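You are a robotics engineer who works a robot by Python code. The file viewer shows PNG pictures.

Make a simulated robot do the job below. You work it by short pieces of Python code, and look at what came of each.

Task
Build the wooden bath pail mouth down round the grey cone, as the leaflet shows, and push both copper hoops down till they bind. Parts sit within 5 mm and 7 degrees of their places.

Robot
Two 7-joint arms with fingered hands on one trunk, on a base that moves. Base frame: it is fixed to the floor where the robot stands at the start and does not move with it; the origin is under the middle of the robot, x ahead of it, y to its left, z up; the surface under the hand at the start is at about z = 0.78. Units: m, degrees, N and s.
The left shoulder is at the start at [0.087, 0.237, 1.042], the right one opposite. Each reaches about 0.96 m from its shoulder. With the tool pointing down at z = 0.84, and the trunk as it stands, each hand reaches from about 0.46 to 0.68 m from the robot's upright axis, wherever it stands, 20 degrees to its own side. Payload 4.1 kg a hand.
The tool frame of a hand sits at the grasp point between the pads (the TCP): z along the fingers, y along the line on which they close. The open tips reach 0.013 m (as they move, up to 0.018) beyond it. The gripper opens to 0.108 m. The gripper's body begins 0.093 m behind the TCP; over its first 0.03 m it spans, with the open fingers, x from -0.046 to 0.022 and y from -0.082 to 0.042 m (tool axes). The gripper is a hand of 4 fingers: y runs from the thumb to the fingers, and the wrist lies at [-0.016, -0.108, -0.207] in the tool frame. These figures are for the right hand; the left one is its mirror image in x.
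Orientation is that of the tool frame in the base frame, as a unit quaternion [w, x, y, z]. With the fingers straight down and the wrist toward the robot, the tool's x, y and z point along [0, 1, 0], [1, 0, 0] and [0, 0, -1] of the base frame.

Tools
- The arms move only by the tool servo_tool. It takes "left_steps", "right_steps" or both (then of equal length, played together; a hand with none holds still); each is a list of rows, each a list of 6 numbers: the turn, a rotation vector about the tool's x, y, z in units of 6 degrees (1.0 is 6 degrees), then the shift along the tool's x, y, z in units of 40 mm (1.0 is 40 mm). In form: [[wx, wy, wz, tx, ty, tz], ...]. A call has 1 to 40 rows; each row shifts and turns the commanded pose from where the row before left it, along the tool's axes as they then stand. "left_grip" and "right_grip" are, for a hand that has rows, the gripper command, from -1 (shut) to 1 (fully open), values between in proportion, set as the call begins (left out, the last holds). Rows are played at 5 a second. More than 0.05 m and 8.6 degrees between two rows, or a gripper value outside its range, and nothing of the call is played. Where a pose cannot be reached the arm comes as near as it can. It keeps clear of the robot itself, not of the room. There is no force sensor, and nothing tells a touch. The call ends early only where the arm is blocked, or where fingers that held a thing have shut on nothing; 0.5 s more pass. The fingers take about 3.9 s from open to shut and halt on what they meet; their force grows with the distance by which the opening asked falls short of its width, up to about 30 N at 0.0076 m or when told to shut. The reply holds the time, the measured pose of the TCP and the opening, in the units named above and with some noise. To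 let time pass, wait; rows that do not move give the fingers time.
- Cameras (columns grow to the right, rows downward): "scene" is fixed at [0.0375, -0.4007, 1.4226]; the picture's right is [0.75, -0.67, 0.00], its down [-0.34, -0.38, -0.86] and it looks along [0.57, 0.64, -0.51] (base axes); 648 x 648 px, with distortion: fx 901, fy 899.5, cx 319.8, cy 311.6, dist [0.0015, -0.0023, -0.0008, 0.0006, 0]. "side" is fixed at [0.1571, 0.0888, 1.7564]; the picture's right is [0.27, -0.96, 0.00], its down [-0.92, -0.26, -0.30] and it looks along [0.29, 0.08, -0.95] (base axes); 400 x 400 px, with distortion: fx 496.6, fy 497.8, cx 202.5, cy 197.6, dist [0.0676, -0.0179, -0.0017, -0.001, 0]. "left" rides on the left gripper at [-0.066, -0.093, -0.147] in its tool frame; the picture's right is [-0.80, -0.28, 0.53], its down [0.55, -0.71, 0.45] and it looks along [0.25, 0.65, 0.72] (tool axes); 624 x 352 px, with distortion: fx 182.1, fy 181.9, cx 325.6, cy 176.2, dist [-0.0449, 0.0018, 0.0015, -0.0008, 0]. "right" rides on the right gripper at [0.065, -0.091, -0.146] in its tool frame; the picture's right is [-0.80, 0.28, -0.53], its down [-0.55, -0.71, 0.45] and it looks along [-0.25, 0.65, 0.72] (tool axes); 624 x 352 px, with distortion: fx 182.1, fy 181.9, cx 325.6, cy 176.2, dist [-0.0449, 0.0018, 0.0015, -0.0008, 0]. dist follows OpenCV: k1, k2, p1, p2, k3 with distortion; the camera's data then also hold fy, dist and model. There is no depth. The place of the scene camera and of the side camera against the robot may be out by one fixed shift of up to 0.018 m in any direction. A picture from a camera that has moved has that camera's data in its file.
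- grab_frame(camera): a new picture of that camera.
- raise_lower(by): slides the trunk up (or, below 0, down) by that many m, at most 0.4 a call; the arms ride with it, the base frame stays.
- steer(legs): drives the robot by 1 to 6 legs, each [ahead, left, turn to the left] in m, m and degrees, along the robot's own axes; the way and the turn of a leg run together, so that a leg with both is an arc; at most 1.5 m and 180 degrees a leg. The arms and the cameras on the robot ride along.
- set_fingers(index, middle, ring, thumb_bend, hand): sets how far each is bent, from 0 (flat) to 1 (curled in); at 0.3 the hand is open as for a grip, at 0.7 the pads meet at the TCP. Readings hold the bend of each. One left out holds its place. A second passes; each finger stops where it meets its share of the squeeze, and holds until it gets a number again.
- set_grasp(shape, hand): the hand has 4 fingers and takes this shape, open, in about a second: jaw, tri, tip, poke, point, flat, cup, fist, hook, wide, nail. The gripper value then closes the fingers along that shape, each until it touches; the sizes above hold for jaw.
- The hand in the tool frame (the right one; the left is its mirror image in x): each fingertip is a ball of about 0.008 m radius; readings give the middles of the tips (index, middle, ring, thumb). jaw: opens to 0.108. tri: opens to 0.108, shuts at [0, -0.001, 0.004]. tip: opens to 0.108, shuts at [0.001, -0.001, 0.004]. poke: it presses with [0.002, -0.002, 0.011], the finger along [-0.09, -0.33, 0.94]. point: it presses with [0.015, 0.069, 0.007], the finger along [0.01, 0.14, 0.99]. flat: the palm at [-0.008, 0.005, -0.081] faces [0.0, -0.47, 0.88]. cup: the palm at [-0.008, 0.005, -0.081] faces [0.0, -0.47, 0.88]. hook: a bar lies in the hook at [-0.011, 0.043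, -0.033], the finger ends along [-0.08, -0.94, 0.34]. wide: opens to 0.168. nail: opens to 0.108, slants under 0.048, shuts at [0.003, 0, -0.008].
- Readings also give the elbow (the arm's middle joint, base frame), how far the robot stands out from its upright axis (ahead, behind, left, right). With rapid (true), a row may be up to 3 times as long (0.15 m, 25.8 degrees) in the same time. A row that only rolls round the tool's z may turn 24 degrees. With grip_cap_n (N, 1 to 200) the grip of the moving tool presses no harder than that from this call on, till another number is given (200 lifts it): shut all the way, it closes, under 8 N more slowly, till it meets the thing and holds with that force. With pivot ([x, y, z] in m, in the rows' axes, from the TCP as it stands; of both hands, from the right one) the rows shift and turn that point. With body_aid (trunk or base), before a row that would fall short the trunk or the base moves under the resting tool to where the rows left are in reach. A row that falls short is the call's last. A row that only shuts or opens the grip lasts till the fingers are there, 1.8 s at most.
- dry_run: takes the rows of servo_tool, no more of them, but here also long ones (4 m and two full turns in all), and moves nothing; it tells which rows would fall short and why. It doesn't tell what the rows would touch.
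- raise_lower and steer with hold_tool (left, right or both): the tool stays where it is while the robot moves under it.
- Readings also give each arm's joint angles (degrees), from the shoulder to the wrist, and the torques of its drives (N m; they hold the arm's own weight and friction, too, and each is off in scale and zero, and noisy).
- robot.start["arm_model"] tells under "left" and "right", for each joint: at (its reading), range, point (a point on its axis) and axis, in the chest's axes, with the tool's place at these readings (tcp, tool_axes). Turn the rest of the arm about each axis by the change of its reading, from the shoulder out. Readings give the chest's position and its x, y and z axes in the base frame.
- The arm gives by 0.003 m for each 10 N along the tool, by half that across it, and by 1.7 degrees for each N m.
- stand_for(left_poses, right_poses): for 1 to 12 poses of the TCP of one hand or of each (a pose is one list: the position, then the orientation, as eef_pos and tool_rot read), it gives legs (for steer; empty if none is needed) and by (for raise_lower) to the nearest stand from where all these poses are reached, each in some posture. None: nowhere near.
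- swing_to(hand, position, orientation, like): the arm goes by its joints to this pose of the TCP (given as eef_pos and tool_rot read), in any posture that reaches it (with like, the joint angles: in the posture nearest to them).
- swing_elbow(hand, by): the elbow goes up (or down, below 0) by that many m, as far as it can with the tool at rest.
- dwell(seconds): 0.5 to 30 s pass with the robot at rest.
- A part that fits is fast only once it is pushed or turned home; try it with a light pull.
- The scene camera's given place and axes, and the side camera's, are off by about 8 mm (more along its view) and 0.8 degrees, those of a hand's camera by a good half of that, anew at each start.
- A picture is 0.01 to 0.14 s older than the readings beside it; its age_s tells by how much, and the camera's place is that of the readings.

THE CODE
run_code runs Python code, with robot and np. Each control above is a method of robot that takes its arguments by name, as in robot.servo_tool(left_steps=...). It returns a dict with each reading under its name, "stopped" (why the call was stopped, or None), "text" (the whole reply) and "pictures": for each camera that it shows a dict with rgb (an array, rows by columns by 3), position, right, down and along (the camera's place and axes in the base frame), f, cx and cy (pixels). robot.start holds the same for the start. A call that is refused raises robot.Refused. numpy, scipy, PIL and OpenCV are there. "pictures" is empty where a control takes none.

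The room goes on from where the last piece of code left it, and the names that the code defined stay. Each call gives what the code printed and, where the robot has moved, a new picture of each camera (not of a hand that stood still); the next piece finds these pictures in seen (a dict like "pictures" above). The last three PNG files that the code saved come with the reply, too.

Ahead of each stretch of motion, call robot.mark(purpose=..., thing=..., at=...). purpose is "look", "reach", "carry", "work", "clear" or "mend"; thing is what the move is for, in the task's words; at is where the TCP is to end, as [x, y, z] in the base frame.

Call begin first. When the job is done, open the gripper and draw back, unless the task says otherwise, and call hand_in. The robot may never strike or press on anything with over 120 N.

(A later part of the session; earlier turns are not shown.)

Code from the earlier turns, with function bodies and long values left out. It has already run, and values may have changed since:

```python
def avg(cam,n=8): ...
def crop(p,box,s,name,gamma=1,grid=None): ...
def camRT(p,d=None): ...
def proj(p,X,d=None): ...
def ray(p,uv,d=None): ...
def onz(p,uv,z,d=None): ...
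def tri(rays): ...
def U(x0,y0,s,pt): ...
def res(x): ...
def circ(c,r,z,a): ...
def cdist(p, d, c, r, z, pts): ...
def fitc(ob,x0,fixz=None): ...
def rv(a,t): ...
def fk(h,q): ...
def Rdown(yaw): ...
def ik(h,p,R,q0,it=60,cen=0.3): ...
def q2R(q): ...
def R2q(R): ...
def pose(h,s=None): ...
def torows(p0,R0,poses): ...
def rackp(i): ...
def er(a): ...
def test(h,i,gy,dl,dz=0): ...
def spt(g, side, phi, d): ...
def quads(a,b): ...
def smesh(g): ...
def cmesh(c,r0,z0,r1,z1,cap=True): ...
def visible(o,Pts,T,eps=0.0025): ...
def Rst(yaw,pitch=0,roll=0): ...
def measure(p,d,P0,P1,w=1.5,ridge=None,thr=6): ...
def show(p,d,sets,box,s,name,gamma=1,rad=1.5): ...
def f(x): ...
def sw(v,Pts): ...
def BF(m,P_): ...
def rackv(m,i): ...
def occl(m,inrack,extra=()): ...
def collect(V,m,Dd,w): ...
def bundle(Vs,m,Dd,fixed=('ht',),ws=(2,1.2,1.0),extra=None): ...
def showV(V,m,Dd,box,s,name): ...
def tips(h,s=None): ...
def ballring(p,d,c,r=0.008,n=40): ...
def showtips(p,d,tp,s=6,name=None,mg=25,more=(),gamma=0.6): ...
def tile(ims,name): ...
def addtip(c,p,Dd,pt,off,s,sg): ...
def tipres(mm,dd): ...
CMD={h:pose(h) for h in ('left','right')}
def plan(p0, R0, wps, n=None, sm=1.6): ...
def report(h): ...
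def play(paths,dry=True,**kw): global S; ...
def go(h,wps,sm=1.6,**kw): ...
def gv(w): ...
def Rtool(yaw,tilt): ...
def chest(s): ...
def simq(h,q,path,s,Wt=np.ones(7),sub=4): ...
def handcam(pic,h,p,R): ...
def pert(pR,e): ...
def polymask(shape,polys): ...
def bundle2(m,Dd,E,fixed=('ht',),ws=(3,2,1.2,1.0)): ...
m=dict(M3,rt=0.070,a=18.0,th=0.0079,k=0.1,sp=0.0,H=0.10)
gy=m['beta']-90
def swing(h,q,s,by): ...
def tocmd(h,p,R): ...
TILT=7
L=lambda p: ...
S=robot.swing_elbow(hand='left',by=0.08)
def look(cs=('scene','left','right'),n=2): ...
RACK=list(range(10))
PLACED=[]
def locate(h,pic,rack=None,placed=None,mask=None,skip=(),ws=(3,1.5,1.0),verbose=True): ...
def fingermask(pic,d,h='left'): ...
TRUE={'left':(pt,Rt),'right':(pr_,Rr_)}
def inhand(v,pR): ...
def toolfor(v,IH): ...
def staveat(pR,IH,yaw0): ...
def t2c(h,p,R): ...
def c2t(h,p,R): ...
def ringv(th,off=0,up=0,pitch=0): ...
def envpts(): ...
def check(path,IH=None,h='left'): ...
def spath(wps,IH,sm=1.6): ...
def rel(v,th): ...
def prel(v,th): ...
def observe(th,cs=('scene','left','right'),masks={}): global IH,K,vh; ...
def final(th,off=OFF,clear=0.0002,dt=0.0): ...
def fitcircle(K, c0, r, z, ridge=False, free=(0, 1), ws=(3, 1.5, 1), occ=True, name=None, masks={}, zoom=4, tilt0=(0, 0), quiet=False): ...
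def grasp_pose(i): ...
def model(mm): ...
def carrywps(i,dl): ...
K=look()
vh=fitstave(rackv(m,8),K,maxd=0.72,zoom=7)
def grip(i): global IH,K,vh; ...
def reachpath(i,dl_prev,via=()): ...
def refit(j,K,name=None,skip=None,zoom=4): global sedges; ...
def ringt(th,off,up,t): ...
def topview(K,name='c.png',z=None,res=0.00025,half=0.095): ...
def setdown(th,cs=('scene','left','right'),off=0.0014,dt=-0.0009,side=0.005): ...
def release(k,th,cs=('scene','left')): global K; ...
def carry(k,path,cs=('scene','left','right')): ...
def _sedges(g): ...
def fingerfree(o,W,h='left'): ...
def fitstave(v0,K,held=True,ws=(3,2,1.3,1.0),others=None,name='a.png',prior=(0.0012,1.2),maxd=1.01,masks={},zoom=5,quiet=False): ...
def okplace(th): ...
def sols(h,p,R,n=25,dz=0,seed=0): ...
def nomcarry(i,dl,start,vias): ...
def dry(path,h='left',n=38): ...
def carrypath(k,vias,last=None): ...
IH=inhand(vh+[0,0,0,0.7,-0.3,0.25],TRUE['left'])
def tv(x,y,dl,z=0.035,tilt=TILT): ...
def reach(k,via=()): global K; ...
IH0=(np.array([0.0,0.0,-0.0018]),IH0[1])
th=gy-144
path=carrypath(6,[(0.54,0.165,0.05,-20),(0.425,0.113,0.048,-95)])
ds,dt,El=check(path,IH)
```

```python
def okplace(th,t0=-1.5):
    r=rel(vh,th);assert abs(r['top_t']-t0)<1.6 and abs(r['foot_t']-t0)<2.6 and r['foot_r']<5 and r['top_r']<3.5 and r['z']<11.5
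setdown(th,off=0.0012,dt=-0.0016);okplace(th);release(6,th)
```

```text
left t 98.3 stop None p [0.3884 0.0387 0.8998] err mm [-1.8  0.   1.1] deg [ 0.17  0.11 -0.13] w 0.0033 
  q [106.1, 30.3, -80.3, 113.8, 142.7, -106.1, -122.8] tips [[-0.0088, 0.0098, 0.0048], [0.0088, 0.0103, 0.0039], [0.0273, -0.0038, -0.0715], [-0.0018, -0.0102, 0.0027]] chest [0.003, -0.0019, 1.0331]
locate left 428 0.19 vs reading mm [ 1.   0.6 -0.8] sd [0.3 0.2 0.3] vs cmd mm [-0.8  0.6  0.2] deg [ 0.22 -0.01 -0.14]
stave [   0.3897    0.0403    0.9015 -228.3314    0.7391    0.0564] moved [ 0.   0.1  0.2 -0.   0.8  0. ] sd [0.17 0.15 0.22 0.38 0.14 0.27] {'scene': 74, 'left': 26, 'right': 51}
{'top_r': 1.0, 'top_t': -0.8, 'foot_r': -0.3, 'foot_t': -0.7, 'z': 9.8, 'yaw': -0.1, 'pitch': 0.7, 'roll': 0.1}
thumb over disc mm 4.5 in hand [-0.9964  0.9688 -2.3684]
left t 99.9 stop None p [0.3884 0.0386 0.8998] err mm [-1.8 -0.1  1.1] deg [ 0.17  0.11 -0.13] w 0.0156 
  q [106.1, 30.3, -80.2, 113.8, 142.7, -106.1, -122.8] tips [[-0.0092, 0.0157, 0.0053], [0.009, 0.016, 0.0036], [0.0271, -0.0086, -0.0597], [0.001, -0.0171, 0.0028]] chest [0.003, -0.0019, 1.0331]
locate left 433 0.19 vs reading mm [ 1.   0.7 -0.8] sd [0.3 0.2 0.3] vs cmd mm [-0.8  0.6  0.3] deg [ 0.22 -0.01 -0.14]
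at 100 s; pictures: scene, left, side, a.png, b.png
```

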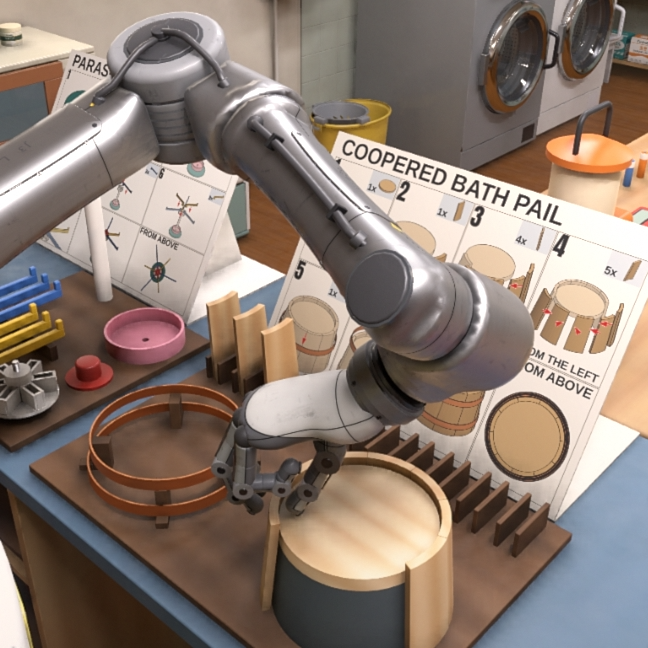

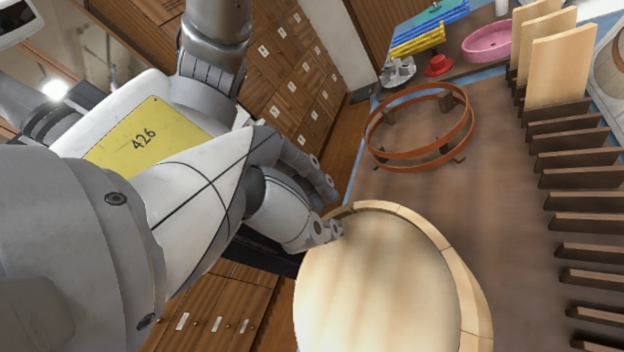

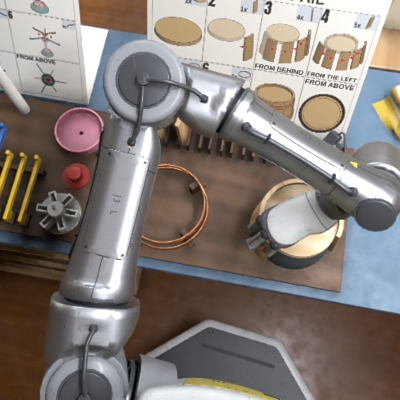

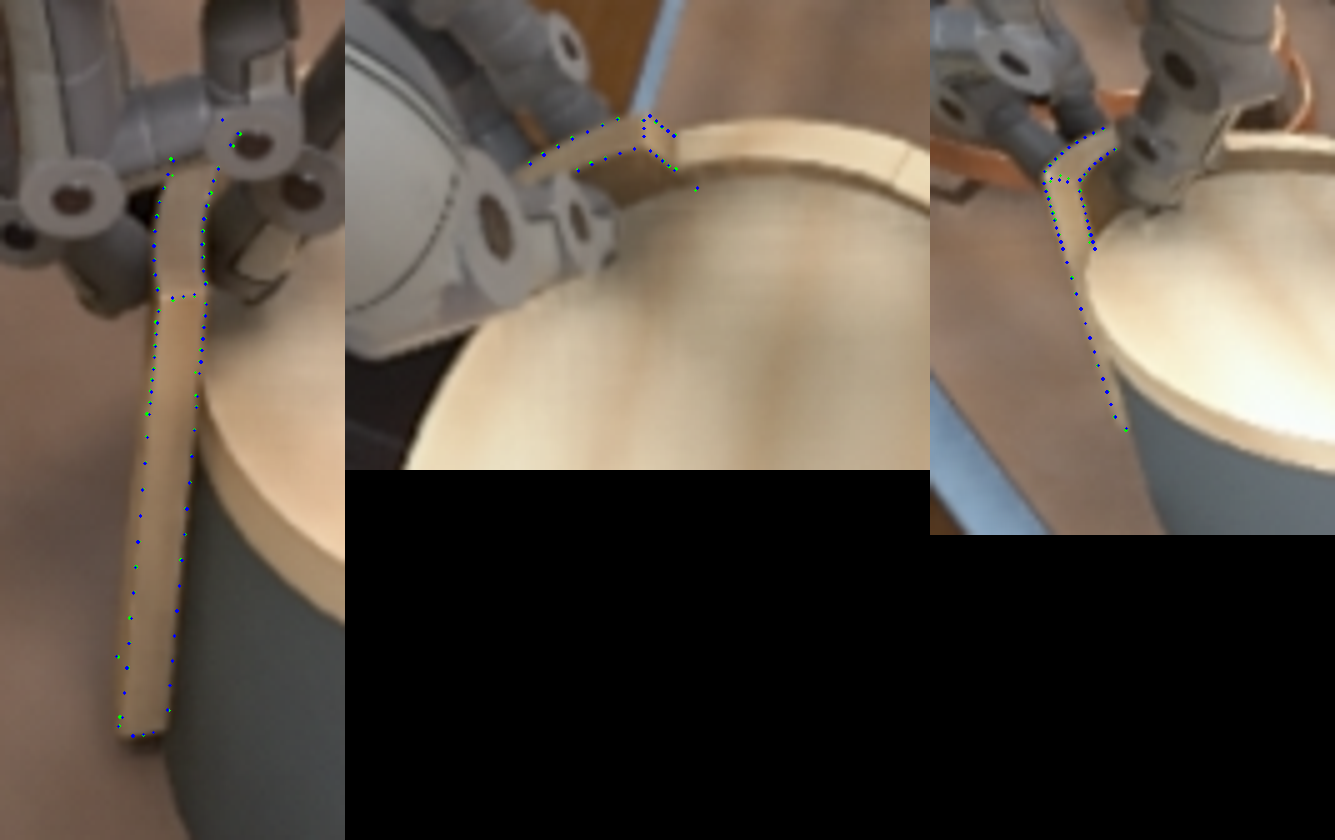

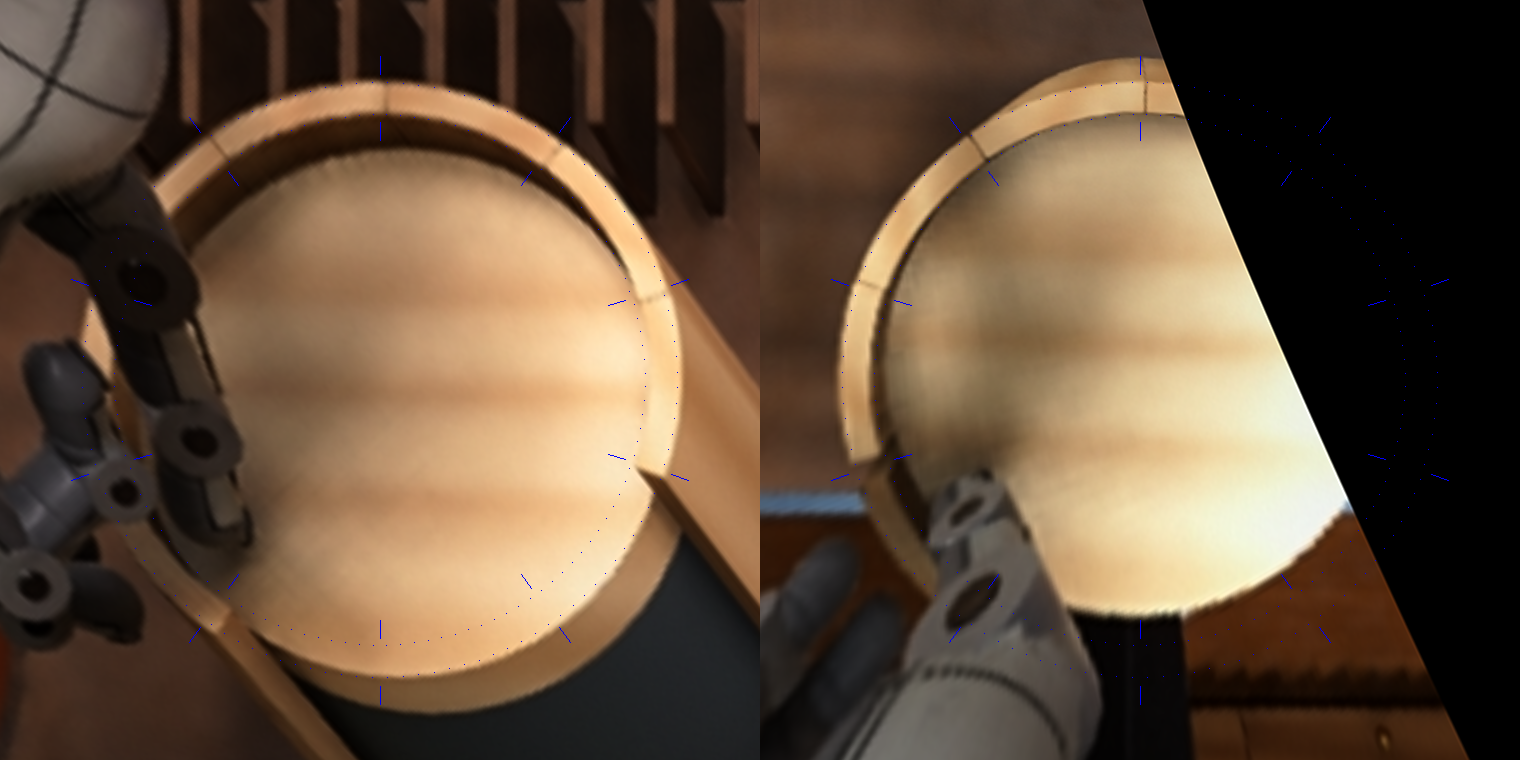

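```python
DEP=0.0015;EO=np.array([-0.0009,0.0009,0.0])
reach(7)
th=gy-108;path=carrypath(7,[(0.54,0.225,0.07,-10),(0.35,0.075,0.068,-85)]);ds,dt,El=check(path,IH)
assert ds[4:].min()>0.008
carry(7,path)
```

```text
25 rows; stave clearance [] tips [ 5  8 17 23 23 23 24 31 40 46 54 63 74 79 66 52 40 30 23 22 21 14  4  3  3] 
 elbow low [0.45 0.25 1.18] q [ 103.   31. -103.  102.  143. -108. -123.] [108.  81. -79. 113. 155. -49. -63.] max dq 5.0
left t 105.4 stop None p [0.5688 0.2531 0.8891] err mm [-1.8  1.6 -1.2] deg [ 0.41  0.25 -0.18] w 0.0239 
  q [100.4, 81.4, -98.5, 108.3, 145.8, -49.6, -61.2] tips [[-0.0083, 0.0198, 0.0053], [0.0091, 0.0215, 0.0034], [0.0271, -0.0086, -0.0597], [0.0009, -0.0206, 0.0021]] chest [0.0033, -0.0, 1.0327]
locate left 482 0.19 vs reading mm [ 0.  -0.9  0.7] sd [0.1 0.1 0.2] vs cmd mm [-1.8  0.7 -0.6] deg [ 0.45  0.48 -0.17]
grasp error mm [-0.9 -0.2 -0.6]
0 {'top_r': 1.0, 'top_t': -0.7, 'foot_r': 0.5, 'foot_t': -0.8, 'z': -0.7, 'yaw': -2.5, 'pitch': 0.3, 'roll': 0.2}
6 {'top_r': 1.8, 'top_t': 3.1, 'foot_r': 1.7, 'foot_t': 3.4, 'z': -0.6, 'yaw': 2.5, 'pitch': 0.1, 'roll': -0.0}
left t 107.8 stop None p [0.5688 0.2508 0.89  ] err mm [-1.8 -0.7 -0.3] deg [ 0.4   0.36 -0.19] w 0.0008 
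  q [100.4, 81.2, -98.4, 108.3, 145.7, -49.5, -61.1] tips [[-0.0093, 0.0066, 0.0051], [0.0092, 0.0073, 0.0036], [0.0268, -0.0062, -0.0705], [-0.0011, -0.0104, 0.0032]] chest [0.0033, -0.0001, 1.0327]
locate left 464 0.12 vs reading mm [ 0.3  0.2 -0.1] sd [0.1 0.1 0.2] vs cmd mm [-1.5 -0.5 -0.4] deg [ 0.45  0.48 -0.17]
stave [  0.5701   0.2522   0.8918 -86.2755   0.5533   0.4003] moved [ 0.3 -1.7  0.1 -2.   0.6  0.4] sd [0.17 0.25 0.29 0.46 0.32 0.25] {'scene': 52, 'left': 54}
in hand [ 1.0853 -0.9355 -1.9817]
Traceback (most recent call last):
  File "code53", line 3, in <module>
    reach(7)
    ~~~~~^^^
  File "code46", line 14, in reach
    grip(i)
    ~~~~^^^
  File "code27", line 8, in grip
    tp=np.array(S['left_fingertips']);assert 0.018<tp[:2,1].mean()-tp[3,1]<0.025 and np.abs(IH[0]-IH0[0]).max()<0.0025
                                             ^^^^^^^^^^^^^^^^^^^^^^^^^^^^^^^^^^^^^^^^^^^^^^^^^^^^^^^^^^^^^^^^^^^^^^^^^
AssertionError
at 108 s; pictures: scene, left, side, c.png, b.png
```

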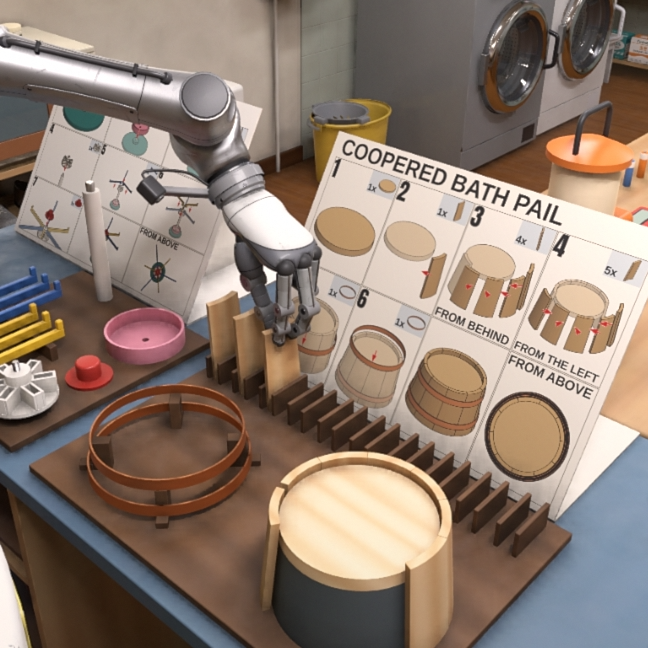

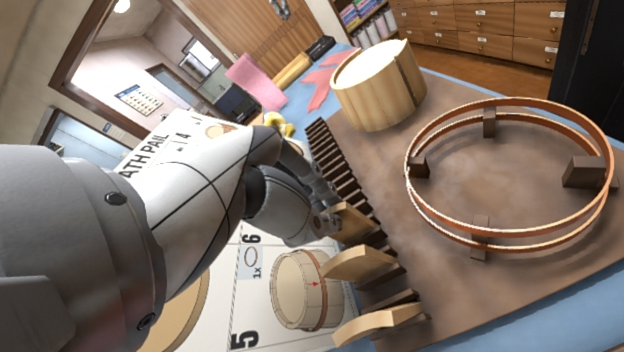

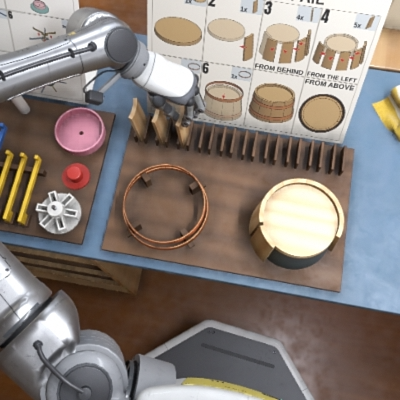

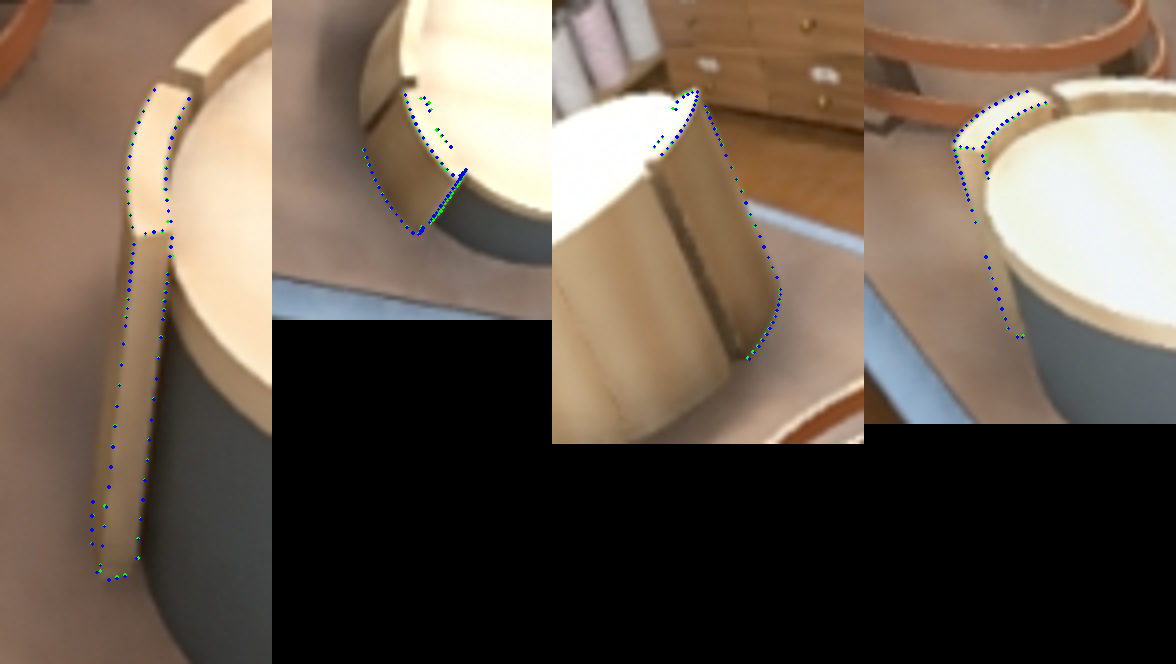

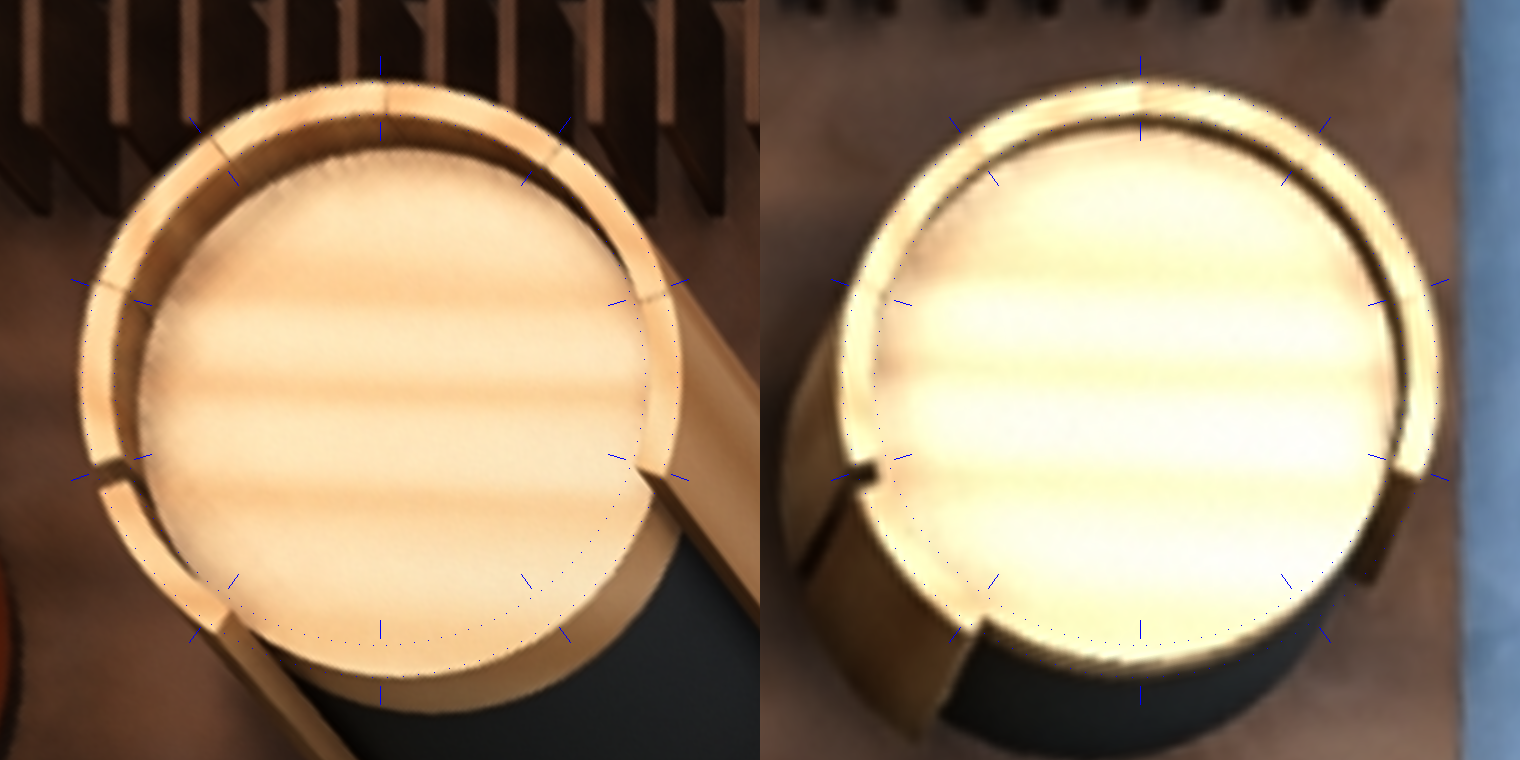

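```python
def grip(i):
    global IH,K,vh
    play({'left':[CMD['left']]},dry=False,left_grip=-1,grip_cap_n=8)
    RACK.remove(i);IH=IH0
    K=look(('scene','left'));TRUE['left']=locate('left',K['left'],placed=PLACED+[rackv(m,i)])
    vh=fitstave(rackv(m,i),K,maxd=0.72,name=None);IH=inhand(vh,TRUE['left']);print('in hand',IH[0]*1e3)
    tp=np.array(S['left_fingertips']);assert 0.017<tp[:2,1].mean()-tp[3,1]<0.025 and np.abs(IH[0]-IH0[0]).max()<0.003
th=gy-108;path=carrypath(7,[(0.54,0.225,0.07,-10),(0.345,0.075,0.068,-85)],[(ringt(th,0.026,0.034,0.018),0.028),(ringt(th,0.0115,0.015,0.013),0.014)]);ds,dt,El=check(path,IH)
assert ds[4:].min()>0.007
carry(7,path)
```

```text
21 rows; stave clearance [ 3  3  3 12 26 29 22 21 21 21 21 23 25 24 25 23 24 23 20 13 10] tips [ 25  25  28  37  53  72  91 108 107  96  84  76  71  70  68  54  39  35  27  15  11] 
 elbow low [0.29 0.54 1.19] q [100.  34. -98. 106. 146. -86. -98.] [108.  82. -78. 123. 159. -50. -60.] max dq 6.0
left t 112.6 stop None p [ 0.3546 -0.0069  0.9045] err mm [ 0.  -0.1 -0.7] deg [0.05 0.23 0.02] w 0.0001 
  q [105.7, 34.4, -79.6, 113.3, 151.1, -85.0, -97.9] tips [[-0.0109, 0.0058, 0.0058], [0.0089, 0.0087, 0.0038], [0.0271, -0.004, -0.0713], [-0.0001, -0.0121, 0.0029]] chest [0.0032, -0.0017, 1.0347]
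elbow [0.4474, 0.2788, 1.1894]
locate left 166 0.16 vs reading mm [ 1.   0.4 -0.4] sd [0.3 0.2 0.3] vs cmd mm [ 1.   0.3 -1.2] deg [0.13 0.26 0.13]
stave [   0.3565   -0.0077    0.9048 -194.9276    0.7903    0.7345] moved [-0.   0.1 -1.1 -3.   0.5  0.5] sd [0.13 0.15 0.24 0.21 0.11 0.25] {'scene': 68, 'left': 37, 'right': 87}
{'top_r': 9.3, 'top_t': 11.6, 'foot_r': 8.0, 'foot_t': 12.5, 'z': 13.2, 'yaw': -2.7, 'pitch': 0.8, 'roll': 0.7}
thumb over disc mm 9.3 in hand [ 1.0055 -1.021  -0.8805]
at 113 s; pictures: scene, left, side, a.png
```

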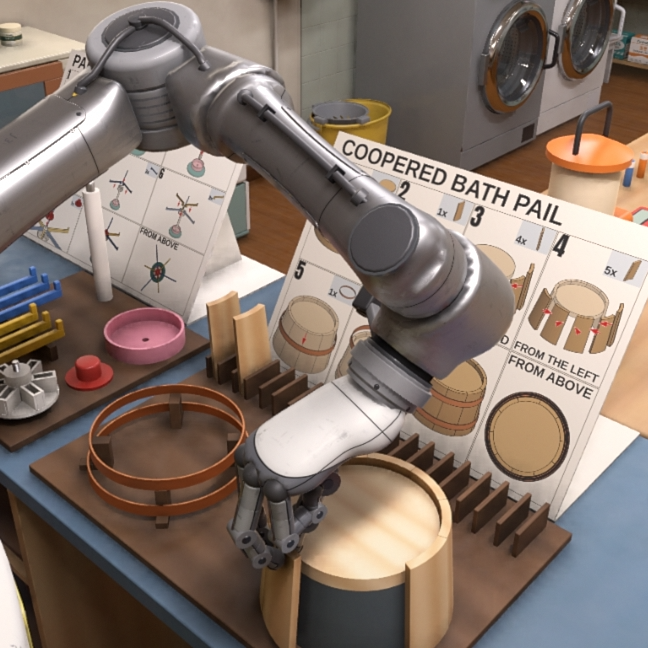

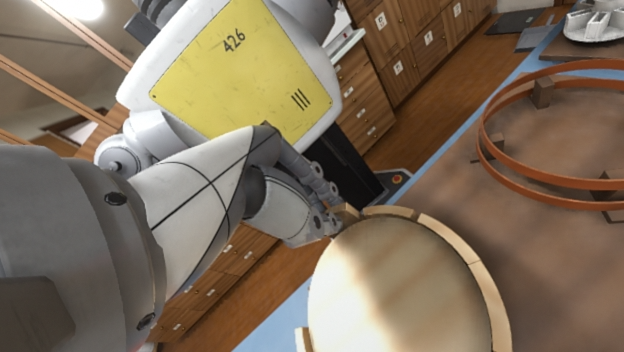

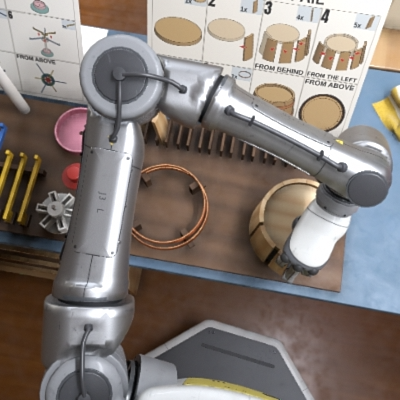

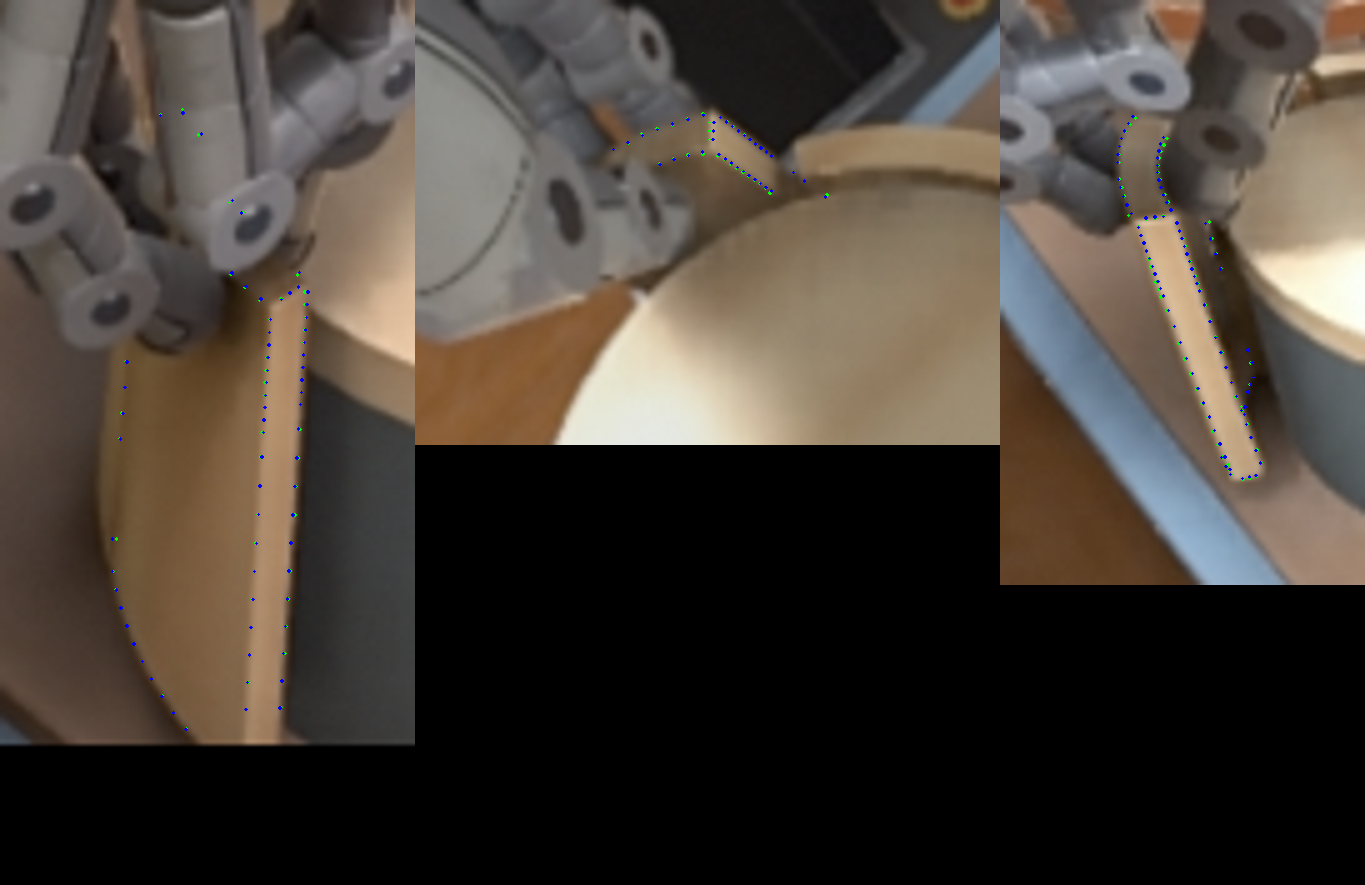

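```python
def setdown(th,cs=('scene','left','right'),off=0.0014,dt=-0.0009,side=0.005,out=0.003):
    vt=final(th,off,0.0036,dt);v1=vt.copy();v1[:3]+=side*er(th+90)+out*er(th)+[0,0,0.0008]
    play({'left':spath([(v1,0.007),(vt,0.003)],IH)});observe(th,cs)
PLACED[6]=ringt(gy-144,0.0017,0,-0.0015)
setdown(th,off=0.0010,dt=-0.0019,side=0.008,out=0.0045);topview({c:K[c] for c in('scene','left')})
```

```text
left t 114.1 stop None p [0.3644 0.0038 0.8974] err mm [-1.1 -0.8 -2.2] deg [ 0.17  0.17 -0.13] w 0.0007 
  q [104.5, 35.8, -80.4, 112.6, 151.0, -85.6, -97.4] tips [[-0.0098, 0.0067, 0.0047], [0.0089, 0.0087, 0.0038], [0.0271, -0.004, -0.0713], [-0.0004, -0.0119, 0.0038]] chest [0.0033, -0.0016, 1.0347]
locate left 172 0.12 vs reading mm [0.7 0.6 1.3] sd [0.4 0.2 0.3] vs cmd mm [-0.4 -0.2 -0.9] deg [ 0.32  0.17 -0.08]
stave [   0.3666    0.0032    0.9001 -192.1665   -0.876    -0.6206] moved [ 0.6 -0.1  0.7  0.3 -0.9 -0.4] sd [0.13 0.17 0.23 0.25 0.11 0.22] {'scene': 77, 'left': 20, 'right': 70}
{'top_r': 1.7, 'top_t': -1.2, 'foot_r': 3.2, 'foot_t': -2.2, 'z': 8.5, 'yaw': 0.1, 'pitch': -0.9, 'roll': -0.6}
thumb over disc mm 3.0 in hand [ 0.9871 -1.4744 -1.6792]
at 114 s; pictures: scene, left, side, a.png, c.png
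```

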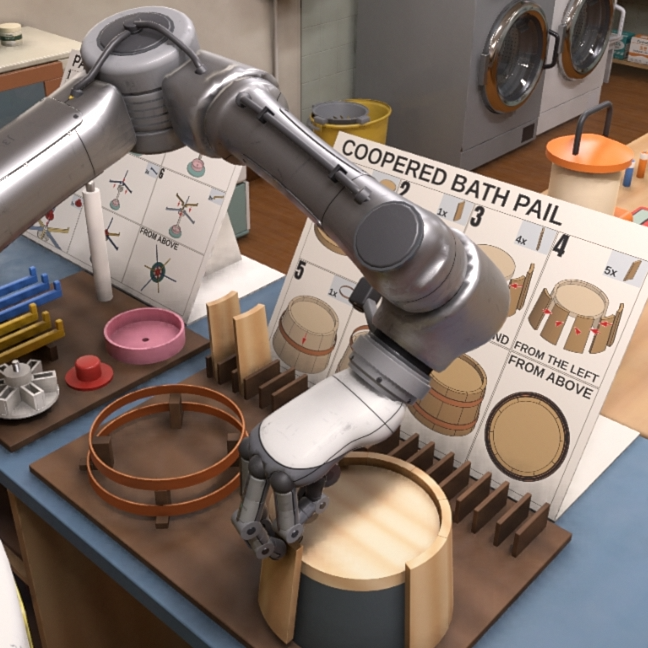

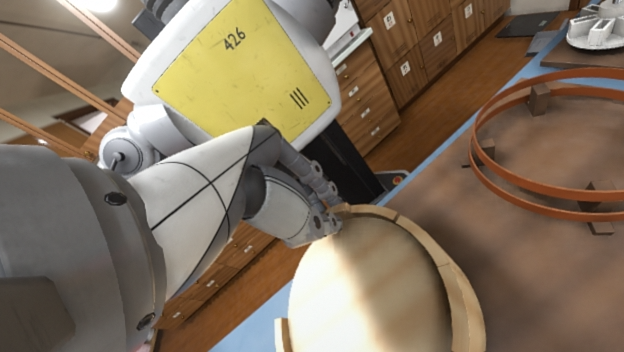

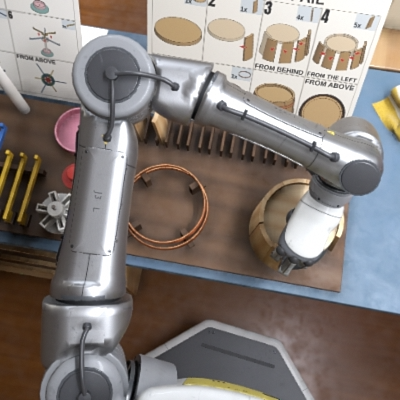

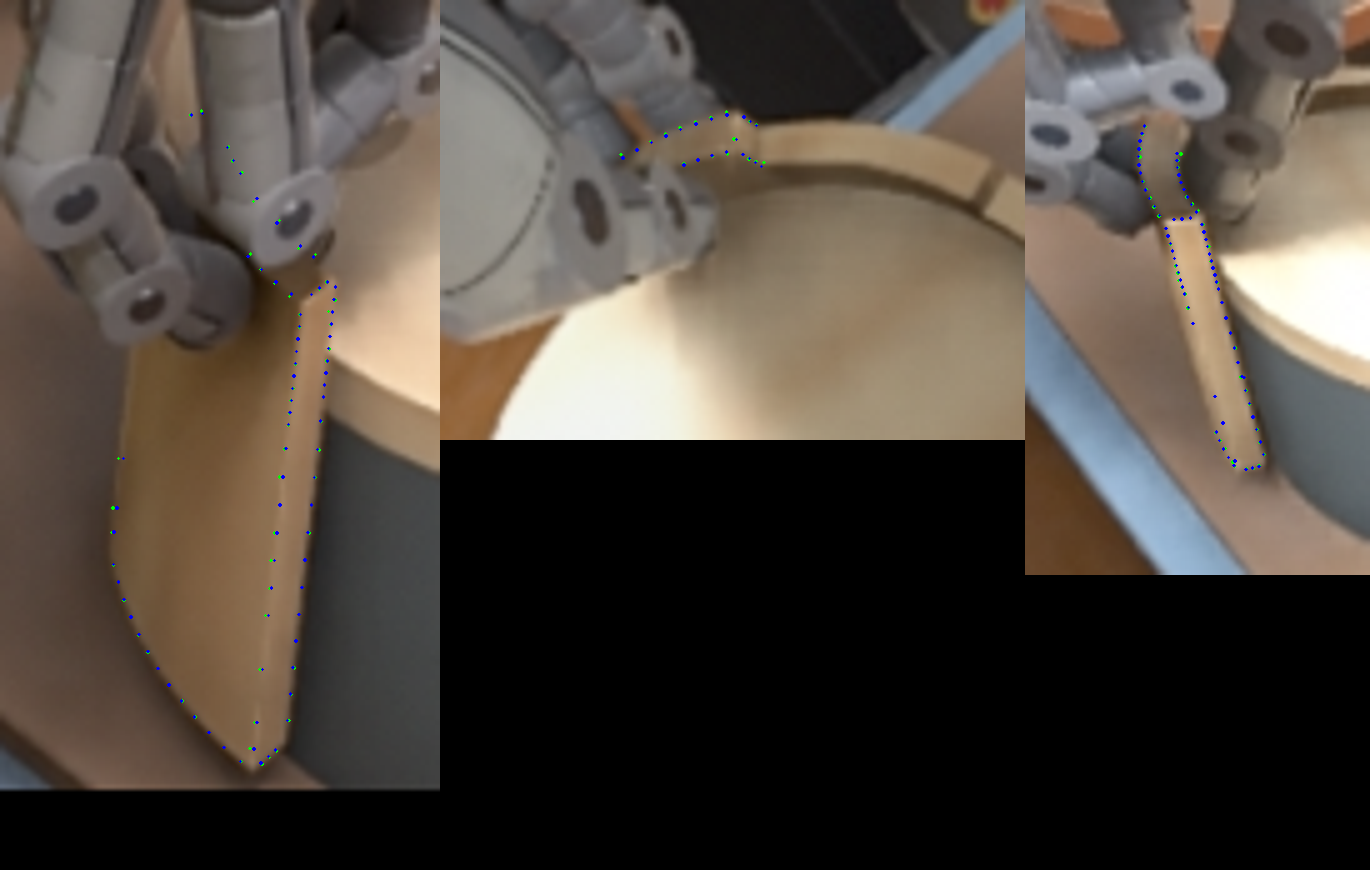

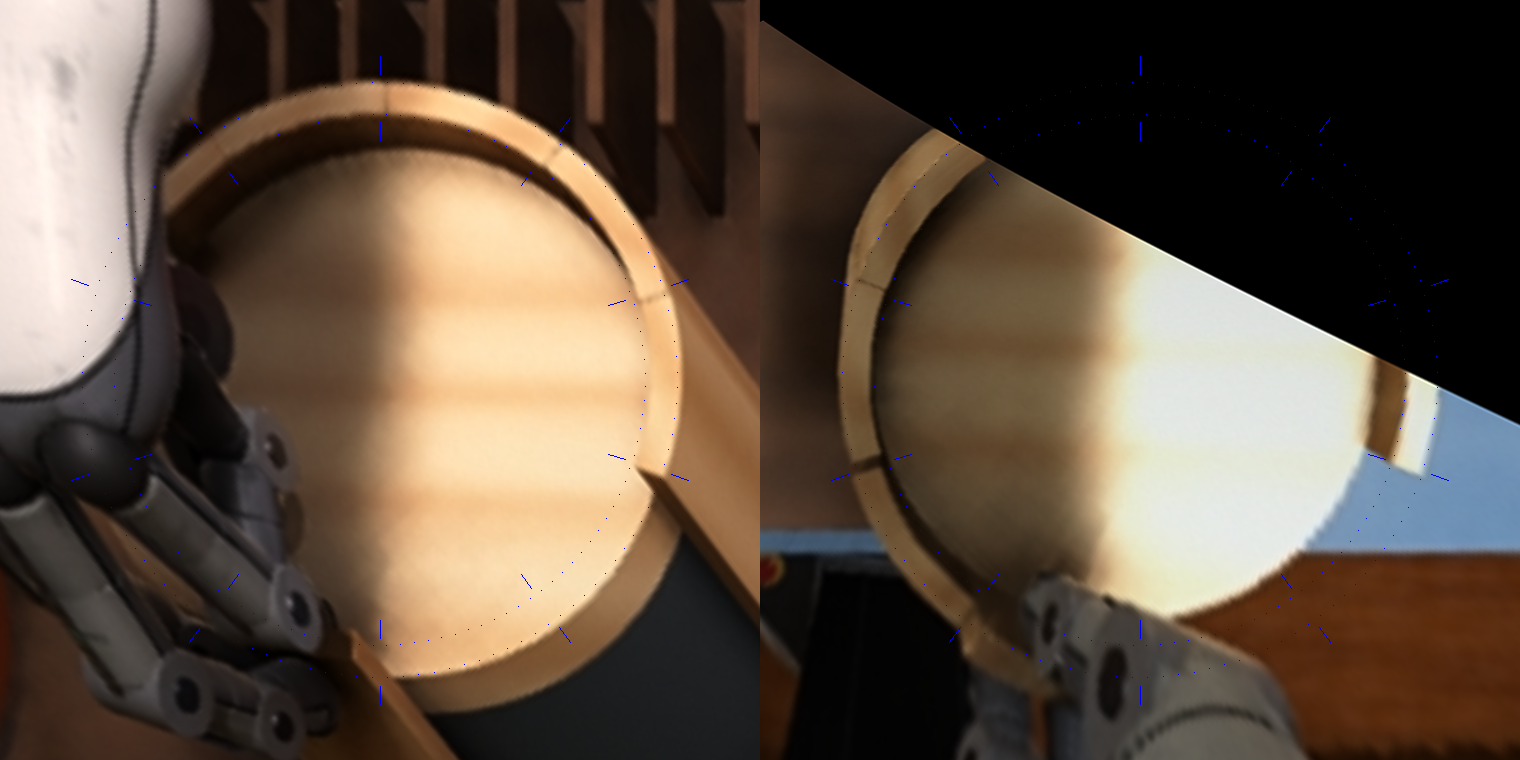

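```python
release(7,th)
```

```text
left t 115.7 stop None p [0.3645 0.0037 0.8976] err mm [-1.  -0.9 -2. ] deg [ 0.17  0.17 -0.13] w 0.0196 
  q [104.5, 35.8, -80.4, 112.6, 151.0, -85.7, -97.4] tips [[-0.0101, 0.0155, 0.0043], [0.0084, 0.0164, 0.0052], [0.0271, -0.0066, -0.06], [0.0013, -0.0199, 0.0028]] chest [0.0033, -0.0016, 1.0347]
locate left 174 0.18 vs reading mm [0.7 0.7 1.4] sd [0.4 0.2 0.3] vs cmd mm [-0.3 -0.2 -0.6] deg [ 0.32  0.16 -0.08]
at 116 s; pictures: scene, left, side, b.png
```

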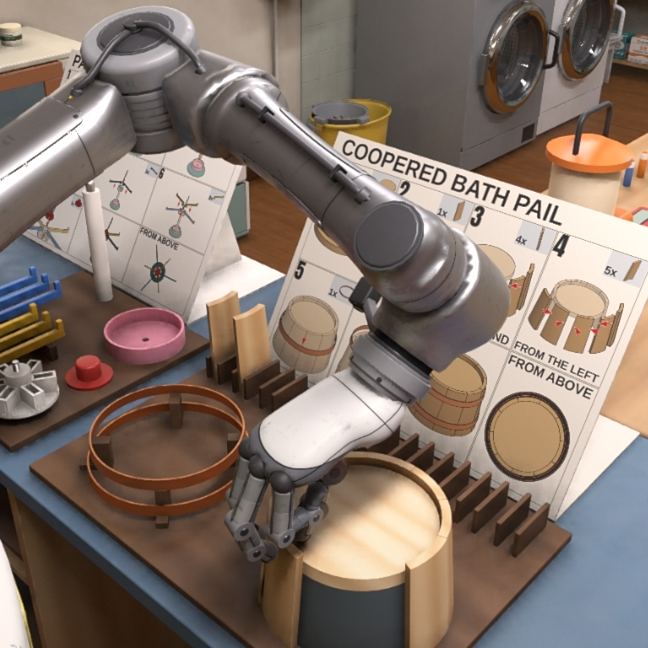

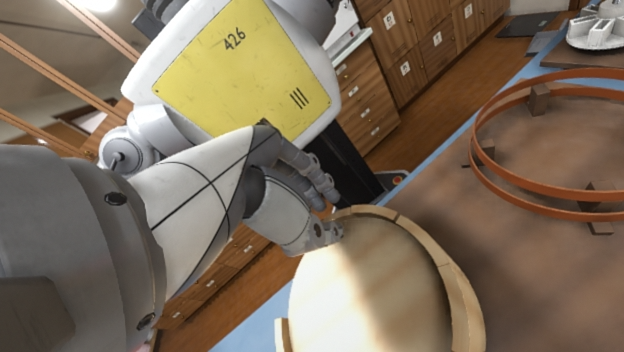

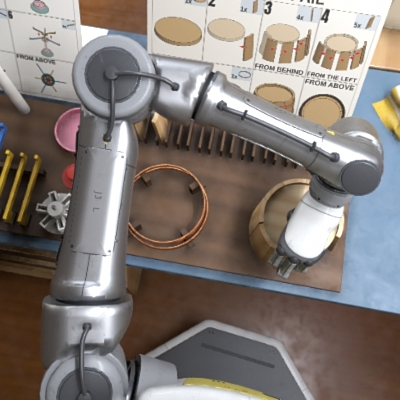

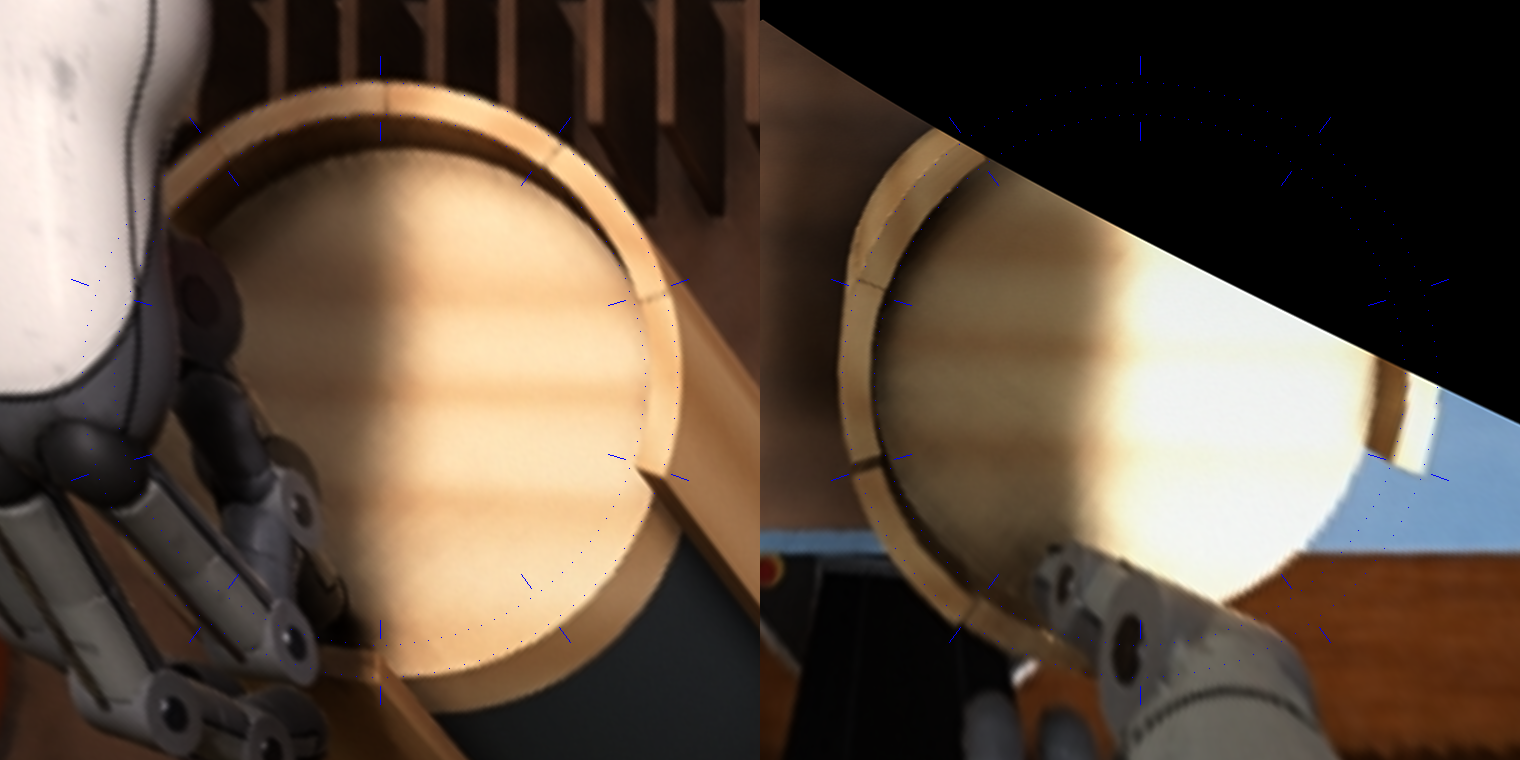

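```python
def grasp_pose(i):
    v=rackv(m,i);R=Rtool(v[3],TILT);return sw(v,spt(m,0,0,DEP))[0]+R@[-0.0013,0.0008,0],R
EO=np.array([-0.0012,0.0007,-0.0003]);IH0=(np.array([0.001,-0.0005,-0.0018]),IH0[1])
reach(8)
th=gy-72;path=carrypath(8,[(0.535,0.27,0.072,-5),(0.332,0.05,0.068,-62)],[(ringt(th,0.032,0.036,0.012),0.028),(ringt(th,0.0115,0.015,0.010),0.014)]);ds,dt,El=check(path,IH)
```

```text
20 rows; stave clearance [] tips [ 5  8 17 24 22 22 26 33 47 66 75 75 56 35 22 20 14  6  6  6] 
 elbow low [0.26 0.55 1.18] q [ 98.  36. -97. 105. 147. -87. -98.] [106.  86. -79. 113. 154. -54. -64.] max dq 5.0
left t 120.0 stop None p [0.5639 0.2956 0.8889] err mm [-1.4 -1.3 -1.6] deg [ 0.16  0.52 -0.28] w 0.0261 
  q [99.0, 85.2, -98.6, 105.9, 147.5, -53.6, -65.7] tips [[-0.0103, 0.0205, 0.0038], [0.0082, 0.0209, 0.0037], [0.0265, -0.008, -0.0594], [0.0012, -0.0215, 0.0033]] chest [0.0035, 0.0004, 1.0331]
locate left 419 0.11 vs reading mm [0.3 1.1 0.2] sd [0.1 0.1 0.3] vs cmd mm [-1.  -0.2 -1.5] deg [ 0.27  0.73 -0.2 ]
grasp error mm [ 0.2 -0.9 -1.2]
0 {'top_r': 1.0, 'top_t': -0.7, 'foot_r': 0.5, 'foot_t': -0.7, 'z': -0.7, 'yaw': -2.5, 'pitch': 0.3, 'roll': 0.2}
7 {'top_r': 1.4, 'top_t': -0.9, 'foot_r': 0.2, 'foot_t': -0.9, 'z': -0.5, 'yaw': -0.4, 'pitch': 0.7, 'roll': -0.0}
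left t 121.7 stop None p [0.5638 0.2954 0.8892] err mm [-1.5 -1.5 -1.3] deg [ 0.17  0.41 -0.28] w 0.0033 
  q [99.1, 85.2, -98.6, 105.9, 147.5, -53.6, -65.7] tips [[-0.0096, 0.0076, 0.0037], [0.0083, 0.0082, 0.0039], [0.0266, -0.0085, -0.0633], [-0.0015, -0.0113, 0.0032]] chest [0.0034, 0.0004, 1.0331]
locate left 388 0.11 vs reading mm [0.2 1.2 0.3] sd [0.2 0.1 0.3] vs cmd mm [-1.3 -0.3 -1. ] deg [ 0.26  0.59 -0.23]
stave [  0.565    0.2974   0.8917 -82.4744   0.3478  -0.3646] moved [-0.2 -1.2  0.1  1.8  0.3 -0.4] sd [0.16 0.24 0.27 0.45 0.3  0.24] {'scene': 49, 'left': 53}
in hand [ 1.0666 -0.4986 -2.3093]
23 rows; stave clearance [ 2  3  3 12 26 26 23 23 23 22 22 23 25 16 16 17 11 10 18 23 22 14 10] tips [ 23  24  27  36  52  73  94 108 108 108  94  80  70  66  66  61  49  39  32  32  25  14  10] 
 elbow low [0.26 0.55 1.18] q [ 99.  38. -98. 104. 148. -63. -79.] [111.  87. -82. 129. 159. -54. -63.] max dq 5.0
at 122 s; pictures: scene, left, side, c.png, b.png
```

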